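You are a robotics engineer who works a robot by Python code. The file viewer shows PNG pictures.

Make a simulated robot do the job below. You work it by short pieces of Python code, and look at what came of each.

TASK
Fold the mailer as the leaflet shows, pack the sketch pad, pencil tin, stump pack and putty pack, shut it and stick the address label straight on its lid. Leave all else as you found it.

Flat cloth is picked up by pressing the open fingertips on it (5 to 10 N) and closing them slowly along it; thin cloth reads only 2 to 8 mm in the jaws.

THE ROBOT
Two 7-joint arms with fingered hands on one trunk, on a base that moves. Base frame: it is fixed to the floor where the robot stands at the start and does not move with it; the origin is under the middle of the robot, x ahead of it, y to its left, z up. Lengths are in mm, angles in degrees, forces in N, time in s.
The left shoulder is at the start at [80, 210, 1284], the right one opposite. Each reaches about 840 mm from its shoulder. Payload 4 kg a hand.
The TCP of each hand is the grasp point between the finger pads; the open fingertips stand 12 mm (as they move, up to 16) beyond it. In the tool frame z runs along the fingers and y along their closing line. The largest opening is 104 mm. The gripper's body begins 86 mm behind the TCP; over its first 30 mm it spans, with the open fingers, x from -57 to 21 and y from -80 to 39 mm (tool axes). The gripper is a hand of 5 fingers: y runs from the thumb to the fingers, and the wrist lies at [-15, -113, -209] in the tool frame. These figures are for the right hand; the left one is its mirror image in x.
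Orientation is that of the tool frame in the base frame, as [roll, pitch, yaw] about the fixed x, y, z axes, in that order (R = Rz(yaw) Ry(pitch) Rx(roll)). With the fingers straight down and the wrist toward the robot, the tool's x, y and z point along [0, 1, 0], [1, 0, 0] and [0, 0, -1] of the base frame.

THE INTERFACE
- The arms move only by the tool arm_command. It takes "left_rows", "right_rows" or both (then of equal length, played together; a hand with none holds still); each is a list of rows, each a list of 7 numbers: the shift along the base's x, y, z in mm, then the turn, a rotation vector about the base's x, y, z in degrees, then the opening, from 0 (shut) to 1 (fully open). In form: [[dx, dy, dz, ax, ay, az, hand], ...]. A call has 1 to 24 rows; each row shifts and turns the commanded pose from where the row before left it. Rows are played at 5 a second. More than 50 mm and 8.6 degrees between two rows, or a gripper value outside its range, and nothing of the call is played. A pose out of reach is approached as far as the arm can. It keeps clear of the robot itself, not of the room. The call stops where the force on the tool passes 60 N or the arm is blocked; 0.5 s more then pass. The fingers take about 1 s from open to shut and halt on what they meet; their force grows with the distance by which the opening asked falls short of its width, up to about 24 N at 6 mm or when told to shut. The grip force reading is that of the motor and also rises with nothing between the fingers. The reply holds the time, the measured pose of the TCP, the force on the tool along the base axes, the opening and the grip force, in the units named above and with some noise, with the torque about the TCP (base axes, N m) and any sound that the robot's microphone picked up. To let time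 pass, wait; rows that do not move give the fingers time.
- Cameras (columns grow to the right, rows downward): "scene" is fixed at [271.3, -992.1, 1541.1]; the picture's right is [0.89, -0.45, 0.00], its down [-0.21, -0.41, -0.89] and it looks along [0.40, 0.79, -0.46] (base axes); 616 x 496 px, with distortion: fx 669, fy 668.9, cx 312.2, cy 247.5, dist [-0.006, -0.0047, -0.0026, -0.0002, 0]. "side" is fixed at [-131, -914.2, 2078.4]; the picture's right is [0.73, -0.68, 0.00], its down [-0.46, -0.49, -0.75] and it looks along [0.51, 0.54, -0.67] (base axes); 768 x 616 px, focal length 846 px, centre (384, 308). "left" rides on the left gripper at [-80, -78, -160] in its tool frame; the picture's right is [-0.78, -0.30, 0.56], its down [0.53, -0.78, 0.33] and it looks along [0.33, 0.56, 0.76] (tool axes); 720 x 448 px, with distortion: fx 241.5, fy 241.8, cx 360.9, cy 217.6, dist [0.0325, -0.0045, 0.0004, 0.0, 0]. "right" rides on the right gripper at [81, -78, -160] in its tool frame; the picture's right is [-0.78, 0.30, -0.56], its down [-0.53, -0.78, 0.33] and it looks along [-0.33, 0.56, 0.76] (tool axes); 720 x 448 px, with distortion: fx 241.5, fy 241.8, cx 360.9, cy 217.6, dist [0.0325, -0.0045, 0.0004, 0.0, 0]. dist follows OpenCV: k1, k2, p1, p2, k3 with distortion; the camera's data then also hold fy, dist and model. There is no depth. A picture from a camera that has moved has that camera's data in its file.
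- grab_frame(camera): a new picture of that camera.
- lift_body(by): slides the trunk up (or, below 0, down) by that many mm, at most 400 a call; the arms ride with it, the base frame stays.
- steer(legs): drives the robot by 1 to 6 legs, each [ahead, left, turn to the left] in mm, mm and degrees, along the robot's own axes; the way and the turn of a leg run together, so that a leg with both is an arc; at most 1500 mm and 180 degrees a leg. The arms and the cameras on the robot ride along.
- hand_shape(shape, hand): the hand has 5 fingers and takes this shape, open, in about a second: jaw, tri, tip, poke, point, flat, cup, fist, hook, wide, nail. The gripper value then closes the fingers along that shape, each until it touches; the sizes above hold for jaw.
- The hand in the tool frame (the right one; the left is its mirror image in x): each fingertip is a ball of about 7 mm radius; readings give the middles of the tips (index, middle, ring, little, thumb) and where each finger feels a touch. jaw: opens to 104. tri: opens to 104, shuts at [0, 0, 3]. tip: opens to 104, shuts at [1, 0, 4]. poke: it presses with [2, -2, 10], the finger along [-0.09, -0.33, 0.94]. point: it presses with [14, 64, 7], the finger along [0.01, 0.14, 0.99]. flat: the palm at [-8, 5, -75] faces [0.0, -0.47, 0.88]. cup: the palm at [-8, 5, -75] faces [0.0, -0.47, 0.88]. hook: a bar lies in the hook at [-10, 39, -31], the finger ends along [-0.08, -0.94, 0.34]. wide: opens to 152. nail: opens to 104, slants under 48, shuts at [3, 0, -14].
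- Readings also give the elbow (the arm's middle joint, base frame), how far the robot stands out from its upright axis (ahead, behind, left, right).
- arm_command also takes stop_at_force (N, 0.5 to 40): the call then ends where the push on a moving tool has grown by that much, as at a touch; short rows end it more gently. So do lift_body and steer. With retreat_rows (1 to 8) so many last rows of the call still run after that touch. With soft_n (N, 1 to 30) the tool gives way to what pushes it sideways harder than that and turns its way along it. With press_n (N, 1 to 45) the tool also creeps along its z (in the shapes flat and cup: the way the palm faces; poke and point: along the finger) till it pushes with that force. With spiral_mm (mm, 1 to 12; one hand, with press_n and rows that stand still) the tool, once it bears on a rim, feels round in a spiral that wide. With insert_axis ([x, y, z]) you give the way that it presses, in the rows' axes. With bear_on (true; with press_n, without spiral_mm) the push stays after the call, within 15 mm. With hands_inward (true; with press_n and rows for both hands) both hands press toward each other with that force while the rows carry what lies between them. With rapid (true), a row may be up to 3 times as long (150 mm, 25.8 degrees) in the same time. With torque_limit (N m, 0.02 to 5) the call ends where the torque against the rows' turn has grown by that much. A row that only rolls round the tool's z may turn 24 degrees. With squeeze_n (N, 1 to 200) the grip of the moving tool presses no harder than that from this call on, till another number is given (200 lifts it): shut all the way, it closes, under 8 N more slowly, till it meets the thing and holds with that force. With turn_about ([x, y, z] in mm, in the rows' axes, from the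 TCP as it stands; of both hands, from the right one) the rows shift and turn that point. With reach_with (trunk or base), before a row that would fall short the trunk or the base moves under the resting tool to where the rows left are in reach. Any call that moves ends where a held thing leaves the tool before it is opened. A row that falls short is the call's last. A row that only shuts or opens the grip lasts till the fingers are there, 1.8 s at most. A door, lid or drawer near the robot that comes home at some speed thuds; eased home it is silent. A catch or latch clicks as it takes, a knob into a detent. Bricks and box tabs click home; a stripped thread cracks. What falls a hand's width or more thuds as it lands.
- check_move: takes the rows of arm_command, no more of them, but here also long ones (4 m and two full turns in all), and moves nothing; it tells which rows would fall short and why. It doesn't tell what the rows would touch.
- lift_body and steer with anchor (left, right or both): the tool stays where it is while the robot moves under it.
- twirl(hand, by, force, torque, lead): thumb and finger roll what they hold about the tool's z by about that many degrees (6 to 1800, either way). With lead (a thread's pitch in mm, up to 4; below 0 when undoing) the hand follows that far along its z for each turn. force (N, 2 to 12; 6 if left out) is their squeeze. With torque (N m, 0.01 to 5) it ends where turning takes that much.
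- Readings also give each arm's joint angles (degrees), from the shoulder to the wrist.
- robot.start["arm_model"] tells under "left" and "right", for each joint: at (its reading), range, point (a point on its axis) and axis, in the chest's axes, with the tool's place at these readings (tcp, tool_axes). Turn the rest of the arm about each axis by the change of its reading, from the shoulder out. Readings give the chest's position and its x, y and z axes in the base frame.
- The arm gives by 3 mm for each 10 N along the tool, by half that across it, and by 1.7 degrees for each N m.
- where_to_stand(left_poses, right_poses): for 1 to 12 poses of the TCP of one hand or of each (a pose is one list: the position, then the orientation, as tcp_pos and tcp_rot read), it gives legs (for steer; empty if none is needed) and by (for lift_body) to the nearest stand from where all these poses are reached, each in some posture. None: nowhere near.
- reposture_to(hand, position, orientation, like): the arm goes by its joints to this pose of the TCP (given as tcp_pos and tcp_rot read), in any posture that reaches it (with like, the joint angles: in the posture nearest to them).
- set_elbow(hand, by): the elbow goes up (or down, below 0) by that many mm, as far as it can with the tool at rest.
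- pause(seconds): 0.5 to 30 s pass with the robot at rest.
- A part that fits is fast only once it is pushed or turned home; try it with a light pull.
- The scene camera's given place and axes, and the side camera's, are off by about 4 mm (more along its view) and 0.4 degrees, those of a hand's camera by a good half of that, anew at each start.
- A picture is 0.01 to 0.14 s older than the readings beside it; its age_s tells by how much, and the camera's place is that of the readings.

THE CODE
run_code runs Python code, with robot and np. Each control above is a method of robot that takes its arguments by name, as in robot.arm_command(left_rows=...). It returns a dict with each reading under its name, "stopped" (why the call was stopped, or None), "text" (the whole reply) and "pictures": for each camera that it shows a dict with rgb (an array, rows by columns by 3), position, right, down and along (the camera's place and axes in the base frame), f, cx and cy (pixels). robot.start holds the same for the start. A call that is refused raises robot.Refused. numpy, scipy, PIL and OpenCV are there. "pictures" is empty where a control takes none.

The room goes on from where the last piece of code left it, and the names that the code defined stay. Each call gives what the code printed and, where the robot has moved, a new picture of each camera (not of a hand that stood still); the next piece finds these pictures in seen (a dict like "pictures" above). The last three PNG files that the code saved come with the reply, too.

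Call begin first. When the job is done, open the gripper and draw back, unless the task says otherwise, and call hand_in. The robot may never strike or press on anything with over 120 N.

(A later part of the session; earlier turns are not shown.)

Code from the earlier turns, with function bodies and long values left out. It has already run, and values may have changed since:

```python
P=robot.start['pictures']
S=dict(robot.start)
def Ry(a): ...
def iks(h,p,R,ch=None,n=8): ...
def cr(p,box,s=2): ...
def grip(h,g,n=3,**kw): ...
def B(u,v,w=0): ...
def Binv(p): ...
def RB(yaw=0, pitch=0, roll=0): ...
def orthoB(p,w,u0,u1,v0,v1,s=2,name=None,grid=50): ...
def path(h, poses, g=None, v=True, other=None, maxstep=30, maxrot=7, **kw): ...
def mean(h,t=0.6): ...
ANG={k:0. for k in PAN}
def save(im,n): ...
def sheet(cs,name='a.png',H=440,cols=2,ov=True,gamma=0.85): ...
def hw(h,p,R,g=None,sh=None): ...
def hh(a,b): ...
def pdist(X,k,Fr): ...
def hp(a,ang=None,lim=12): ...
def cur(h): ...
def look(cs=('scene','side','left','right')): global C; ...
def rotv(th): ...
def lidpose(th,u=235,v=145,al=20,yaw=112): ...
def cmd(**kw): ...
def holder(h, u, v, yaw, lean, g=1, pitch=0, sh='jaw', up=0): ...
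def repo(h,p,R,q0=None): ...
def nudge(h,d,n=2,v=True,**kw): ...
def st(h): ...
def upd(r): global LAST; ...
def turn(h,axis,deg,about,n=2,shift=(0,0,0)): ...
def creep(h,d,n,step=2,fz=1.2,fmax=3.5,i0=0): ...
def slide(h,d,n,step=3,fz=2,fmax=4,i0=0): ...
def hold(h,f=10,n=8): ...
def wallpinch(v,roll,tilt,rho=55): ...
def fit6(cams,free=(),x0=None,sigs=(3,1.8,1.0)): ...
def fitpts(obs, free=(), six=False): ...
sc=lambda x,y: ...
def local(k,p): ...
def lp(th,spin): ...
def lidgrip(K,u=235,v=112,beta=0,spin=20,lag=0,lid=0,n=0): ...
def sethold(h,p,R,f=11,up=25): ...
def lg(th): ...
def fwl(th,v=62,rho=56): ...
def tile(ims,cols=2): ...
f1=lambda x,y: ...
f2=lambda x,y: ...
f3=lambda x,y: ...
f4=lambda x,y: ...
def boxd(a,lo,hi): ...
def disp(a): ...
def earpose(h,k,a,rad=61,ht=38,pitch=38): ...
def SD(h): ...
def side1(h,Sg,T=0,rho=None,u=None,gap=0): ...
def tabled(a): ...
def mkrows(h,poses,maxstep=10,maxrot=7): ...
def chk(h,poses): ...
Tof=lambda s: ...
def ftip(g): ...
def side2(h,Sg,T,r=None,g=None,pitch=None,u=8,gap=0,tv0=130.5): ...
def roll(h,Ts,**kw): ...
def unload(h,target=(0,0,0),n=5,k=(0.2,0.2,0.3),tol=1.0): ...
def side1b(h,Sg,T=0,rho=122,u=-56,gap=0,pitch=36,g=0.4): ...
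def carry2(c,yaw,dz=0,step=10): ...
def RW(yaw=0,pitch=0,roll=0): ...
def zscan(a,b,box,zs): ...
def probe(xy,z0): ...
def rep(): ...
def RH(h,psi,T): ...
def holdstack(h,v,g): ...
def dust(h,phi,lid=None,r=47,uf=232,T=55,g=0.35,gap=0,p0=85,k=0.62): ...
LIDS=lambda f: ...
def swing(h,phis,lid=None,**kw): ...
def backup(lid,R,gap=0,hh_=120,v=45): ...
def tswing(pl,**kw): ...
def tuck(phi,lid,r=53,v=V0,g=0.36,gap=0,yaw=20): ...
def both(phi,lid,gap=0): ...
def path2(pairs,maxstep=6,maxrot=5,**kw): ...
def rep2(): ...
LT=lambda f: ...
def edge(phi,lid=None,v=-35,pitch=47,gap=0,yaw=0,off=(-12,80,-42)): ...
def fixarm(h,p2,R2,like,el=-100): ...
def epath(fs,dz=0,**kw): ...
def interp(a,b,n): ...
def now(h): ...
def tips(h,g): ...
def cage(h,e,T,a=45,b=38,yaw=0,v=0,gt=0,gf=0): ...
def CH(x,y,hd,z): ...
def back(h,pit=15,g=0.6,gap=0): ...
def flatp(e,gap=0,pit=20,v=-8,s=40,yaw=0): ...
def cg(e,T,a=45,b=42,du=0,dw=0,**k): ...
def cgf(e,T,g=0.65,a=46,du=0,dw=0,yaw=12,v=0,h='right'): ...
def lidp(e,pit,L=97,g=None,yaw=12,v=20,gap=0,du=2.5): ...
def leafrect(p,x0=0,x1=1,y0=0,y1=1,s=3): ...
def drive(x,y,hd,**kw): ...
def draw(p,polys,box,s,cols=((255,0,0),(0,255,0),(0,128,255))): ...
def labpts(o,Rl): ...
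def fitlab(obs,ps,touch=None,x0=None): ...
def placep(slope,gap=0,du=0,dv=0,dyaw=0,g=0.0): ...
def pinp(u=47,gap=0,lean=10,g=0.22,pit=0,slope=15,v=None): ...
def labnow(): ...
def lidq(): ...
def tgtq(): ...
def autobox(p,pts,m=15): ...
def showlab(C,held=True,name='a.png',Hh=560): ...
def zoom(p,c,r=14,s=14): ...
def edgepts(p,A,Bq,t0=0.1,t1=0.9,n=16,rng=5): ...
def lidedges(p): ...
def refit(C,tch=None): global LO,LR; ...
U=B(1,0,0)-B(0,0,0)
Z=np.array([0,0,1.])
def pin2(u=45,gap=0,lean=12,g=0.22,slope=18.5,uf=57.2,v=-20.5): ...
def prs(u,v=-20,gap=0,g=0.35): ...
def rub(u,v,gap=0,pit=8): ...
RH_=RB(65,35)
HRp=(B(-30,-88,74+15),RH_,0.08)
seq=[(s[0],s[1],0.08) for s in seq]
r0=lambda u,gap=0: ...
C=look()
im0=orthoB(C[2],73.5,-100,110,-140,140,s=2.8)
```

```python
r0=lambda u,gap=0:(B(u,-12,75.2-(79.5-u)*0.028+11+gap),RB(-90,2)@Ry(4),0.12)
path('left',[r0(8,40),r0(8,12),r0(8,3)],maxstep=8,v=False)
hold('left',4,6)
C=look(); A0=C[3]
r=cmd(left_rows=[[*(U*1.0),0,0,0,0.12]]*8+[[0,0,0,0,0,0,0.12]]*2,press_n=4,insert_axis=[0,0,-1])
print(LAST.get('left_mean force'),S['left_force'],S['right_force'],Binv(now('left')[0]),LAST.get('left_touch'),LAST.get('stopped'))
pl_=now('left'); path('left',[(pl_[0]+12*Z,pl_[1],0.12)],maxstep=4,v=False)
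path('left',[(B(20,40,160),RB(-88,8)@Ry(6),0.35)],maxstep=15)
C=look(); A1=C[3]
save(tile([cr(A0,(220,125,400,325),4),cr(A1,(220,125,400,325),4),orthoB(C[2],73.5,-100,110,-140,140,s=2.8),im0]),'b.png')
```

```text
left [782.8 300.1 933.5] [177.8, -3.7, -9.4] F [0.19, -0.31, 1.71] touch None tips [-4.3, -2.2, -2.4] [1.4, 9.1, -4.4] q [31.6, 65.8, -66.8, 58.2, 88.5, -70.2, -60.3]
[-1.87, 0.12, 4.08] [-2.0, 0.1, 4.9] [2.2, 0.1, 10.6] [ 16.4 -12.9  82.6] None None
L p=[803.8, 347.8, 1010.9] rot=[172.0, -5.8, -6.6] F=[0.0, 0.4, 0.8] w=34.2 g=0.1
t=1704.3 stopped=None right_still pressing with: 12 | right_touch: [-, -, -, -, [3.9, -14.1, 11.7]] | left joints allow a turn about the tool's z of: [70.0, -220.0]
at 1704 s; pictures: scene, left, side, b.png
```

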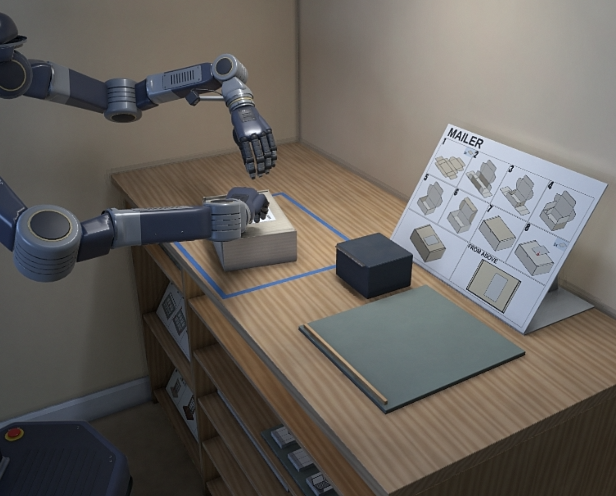

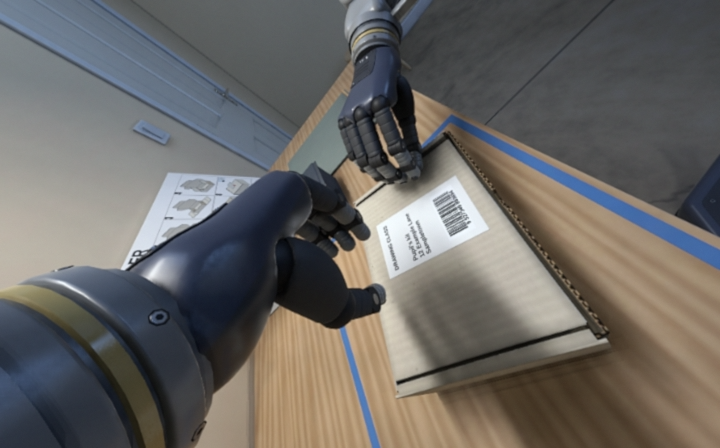

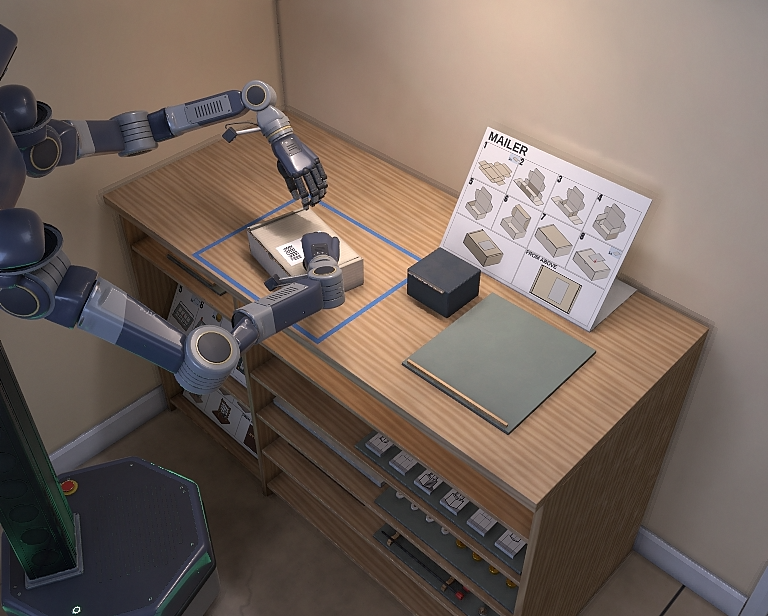

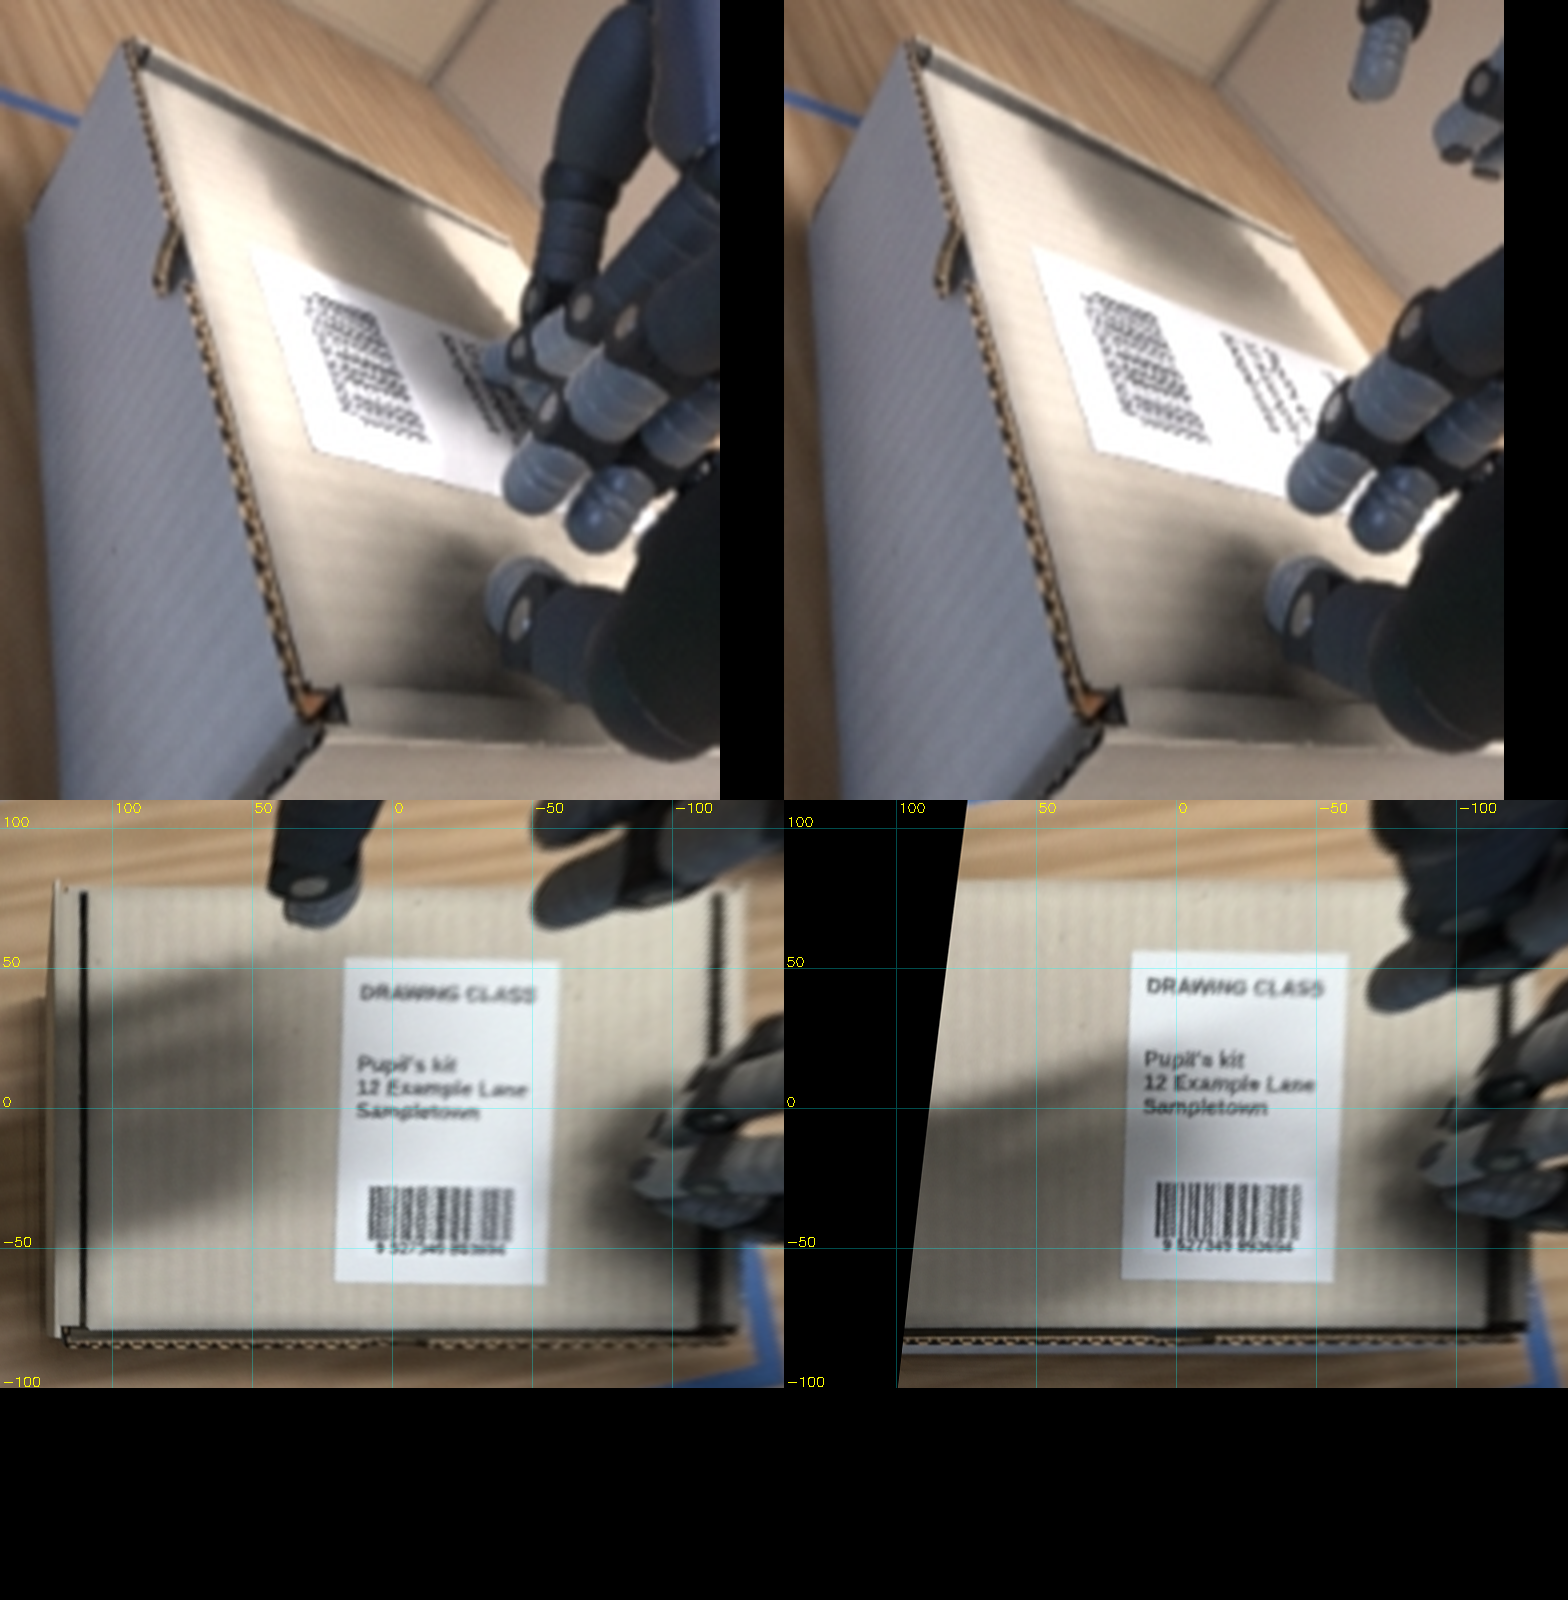

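```python
ps=now('right')
path('right',[(ps[0]+12*Z,ps[1],0.08)],maxstep=4,v=False)
path('right',[(ps[0]+[-15,-25,70],ps[1],0.3)]+interp((ps[0]+[-15,-25,70],ps[1],0.3),(np.array([640,110,1080.]),RB(25,25),1.0),4),maxstep=20)
path('left',[(B(-20,130,210),RB(-70,15),0.8),(B(-80,230,240),RB(-45,20),1.0)],maxstep=20)
grip('right',1.0,n=2,squeeze_n=200); grip('left',1.0,n=2)
r=robot.pause(seconds=8); upd(r); print(r.get('heard'))
st('right'); st('left')
C=look()
print(type(P), list(P.keys()) if isinstance(P,dict) else len(P))
P0=robot.start['pictures']
save(tile([cr(P0['side'],(180,110,720,450),1.6),cr(C[1],(180,110,720,450),1.6),cr(P0['scene'],(130,110,600,420),1.83),cr(C[0],(130,110,600,420),1.83)]),'a.png')
ANG.update(lid=91.5,T=89); sheet(C,'b.png',H=480,ov=False)
```

```text
R p=[639.4, 111.5, 1080.1] rot=[155.4, 0.1, 105.6] F=[-0.3, -0.4, -0.7] w=96.1 g=0.0
t=1709.6 stopped=None right joints allow a turn about the tool's z of: [0.0, 0.0]
L p=[736.1, 554.7, 1088.4] rot=[160.0, -0.2, 34.8] F=[0.4, 0.3, 0.5] w=102.2 g=0.0
t=1712.7 stopped=None left joints allow a turn about the tool's z of: [150.0, -170.0]
None
right [ 641.5  110.  1079.1] [155.5, 0.3, 105.4] F [0.02, 0.02, -0.03] touch None tips [6.2, 58.7, 2.5] [-0.5, -59.4, 0.4] q [55.7, 90.3, -91.9, 103.2, 75.6, -27.4, 15.9]
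left [ 736.   555.1 1088.4] [160.1, -0.2, 34.8] F [-0.04, -0.08, -0.03] touch None tips [-5.9, 57.6, 3.6] [-0.6, -59.9, 1.6] q [86.0, 55.9, -54.3, 105.8, 86.6, -77.4, -26.2]
<class 'dict'> ['scene', 'right', 'left', 'side']
at 1724 s; pictures: scene, right, left, side, a.png, b.png
```

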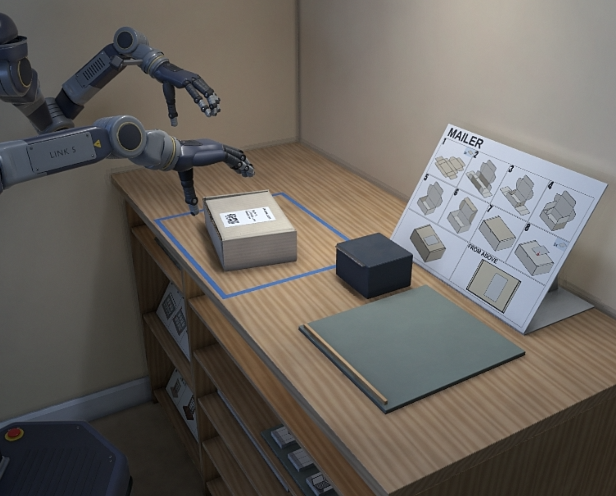

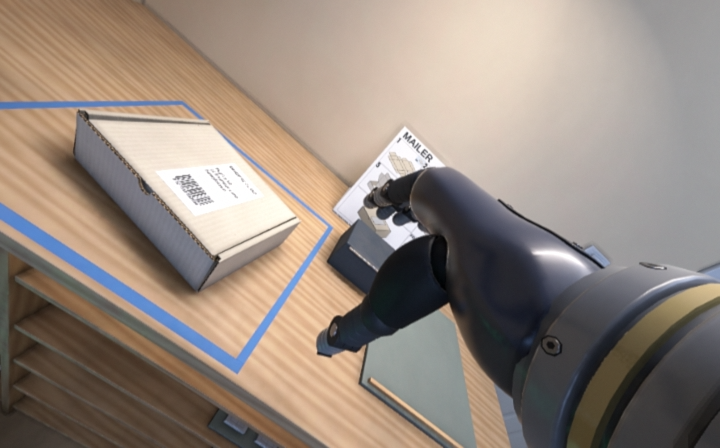

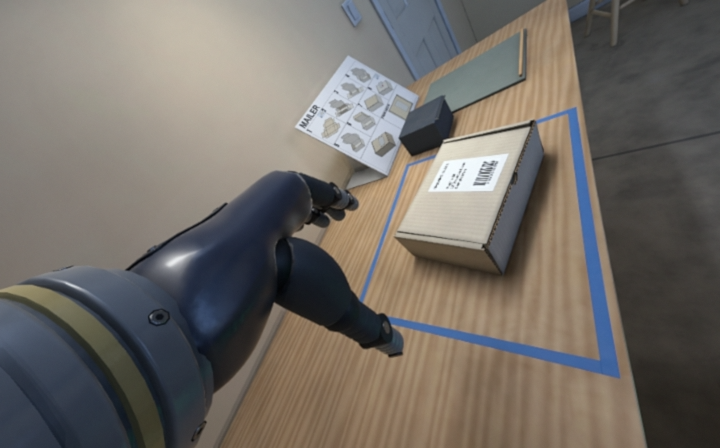

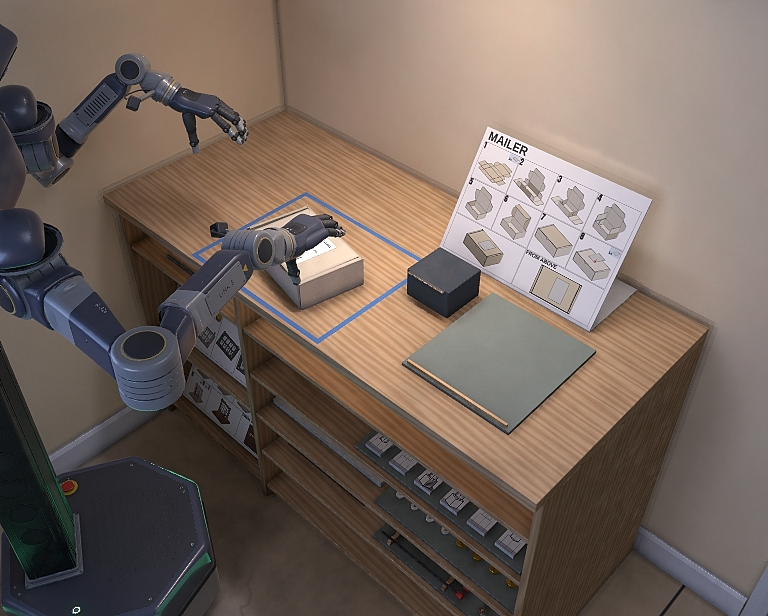

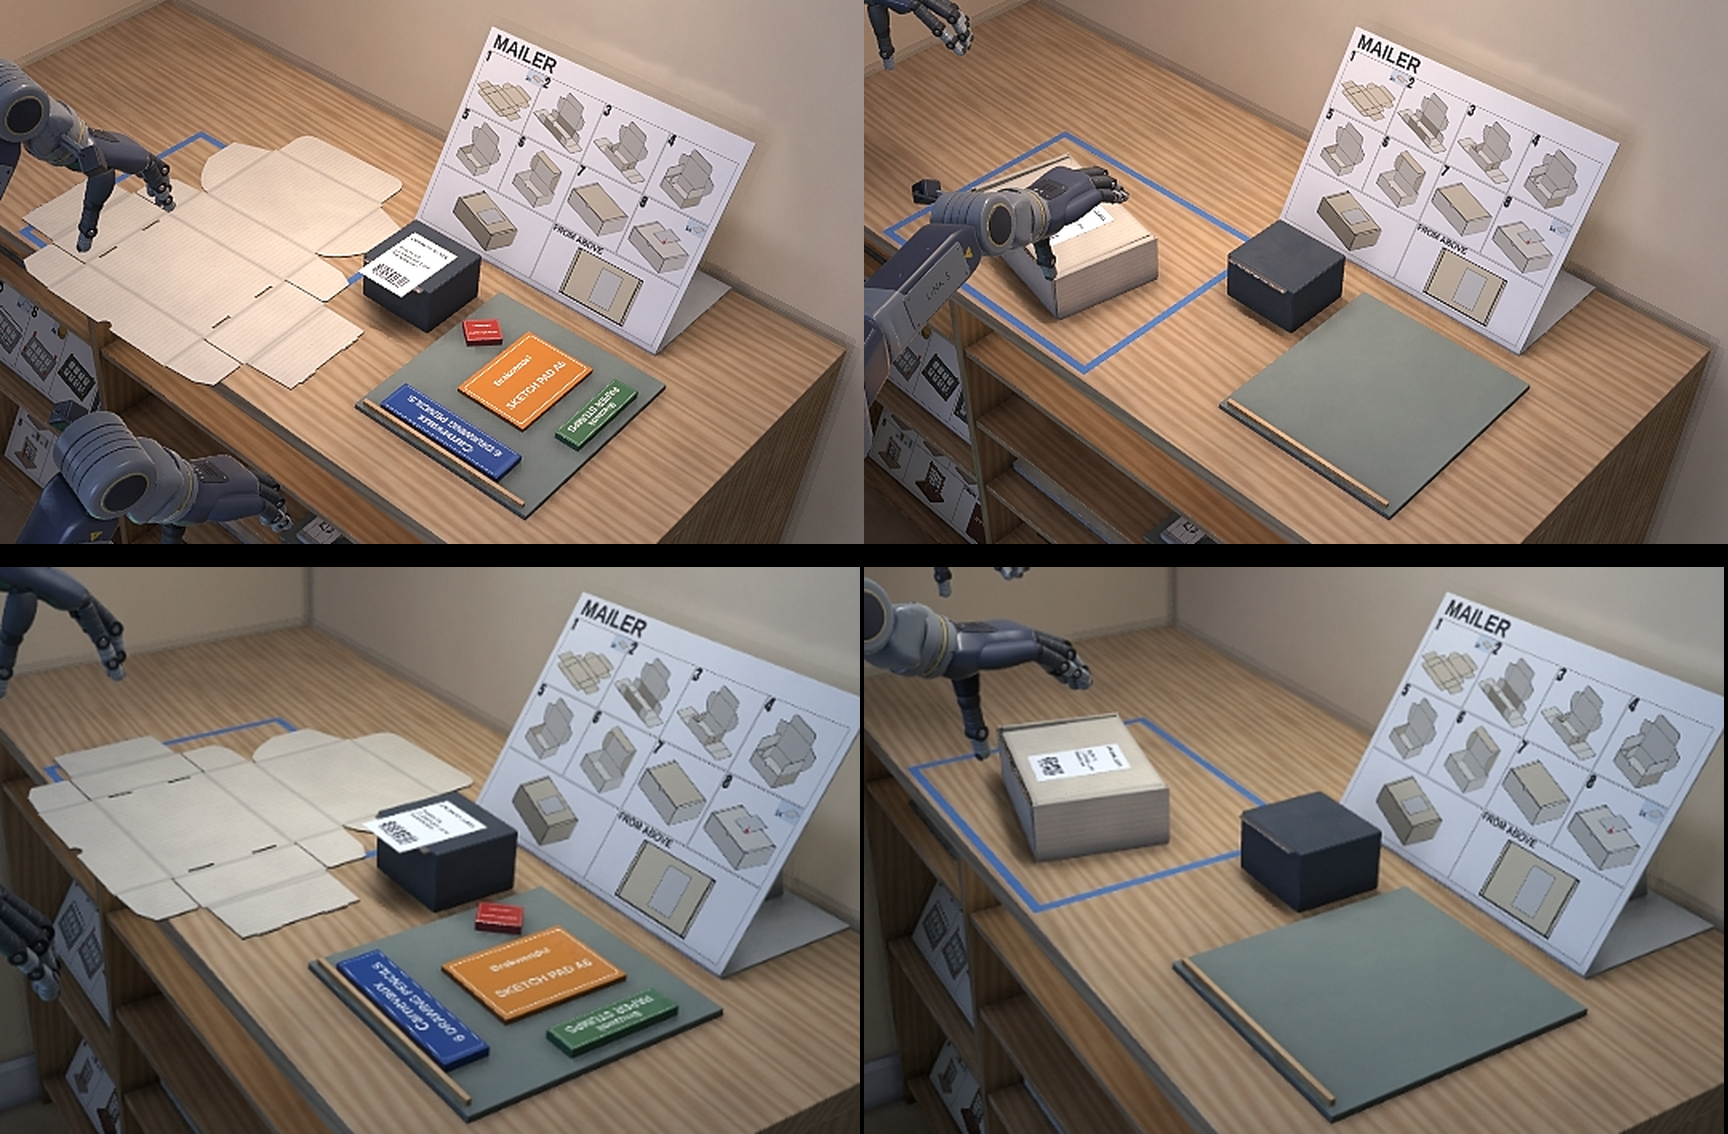

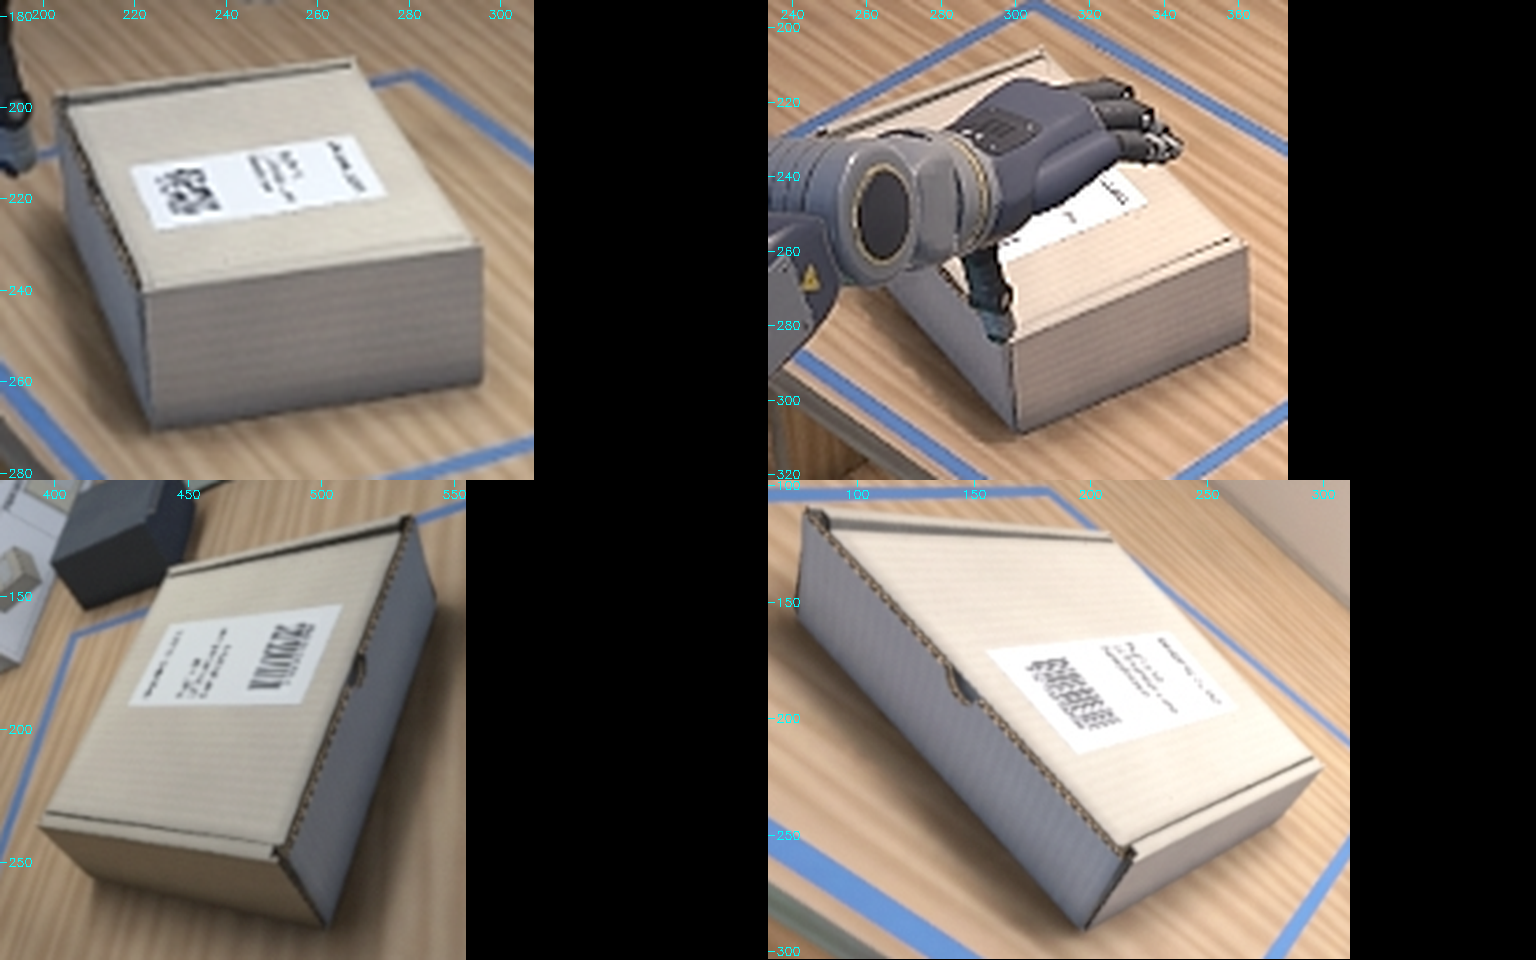

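```python
r=robot.lift_body(by=70); upd(r); print(r['stopped'])
r=robot.steer(legs=[[-70,-30,0]]); upd(r); print(r['stopped'],S['robot x, y, heading'],r.get('heard'))
st('right'); st('left')
```

```text
None
None [99.9, 434.0, -24.5] None
right [ 563.2  112.4 1150. ] [155.4, 0.2, 105.5] F [0.02, 0.02, -0.03] touch None tips [6.2, 58.7, 2.5] [-0.5, -59.4, 0.4] q [55.6, 90.5, -92.0, 103.1, 75.7, -27.3, 15.9]
left [ 657.3  557.1 1160. ] [159.9, -0.2, 34.8] F [-0.04, -0.08, -0.03] touch None tips [-5.9, 57.6, 3.6] [-0.6, -59.9, 1.6] q [85.9, 56.2, -54.3, 105.7, 86.7, -77.3, -26.1]
at 1729 s; pictures: scene, right, left, side
```

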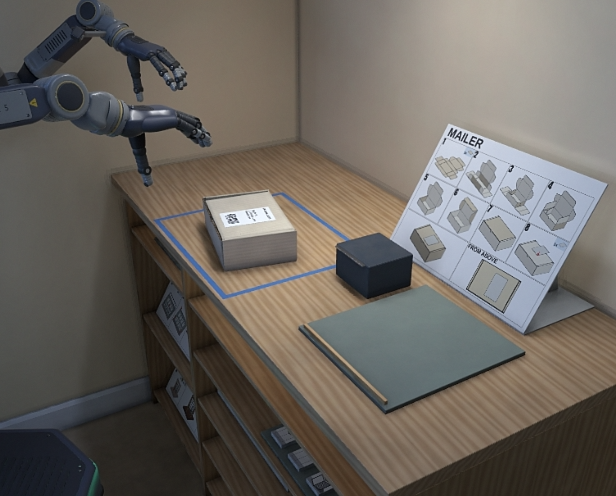

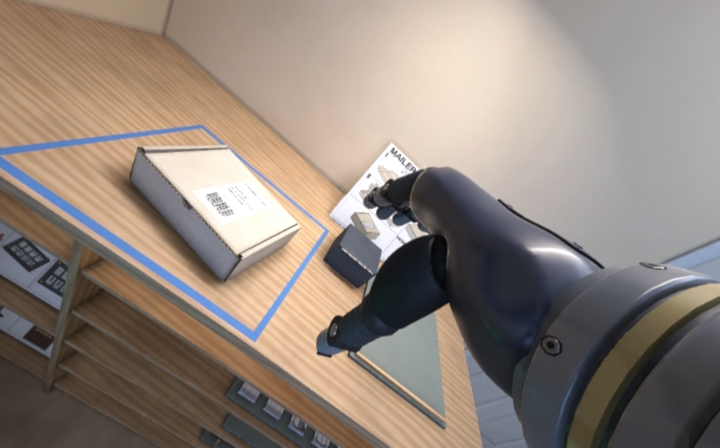

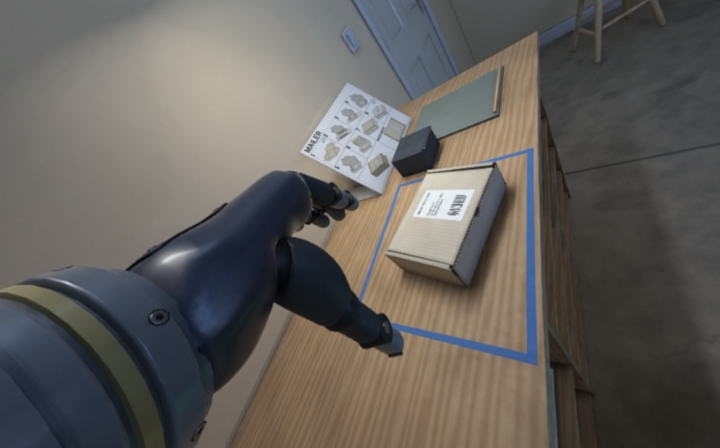

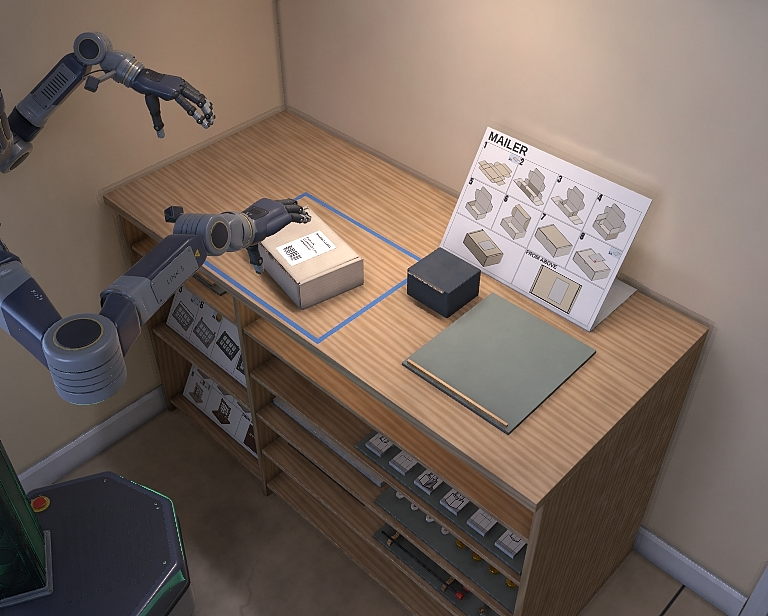

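Request:
hand_in()

```text
Handed in.
```

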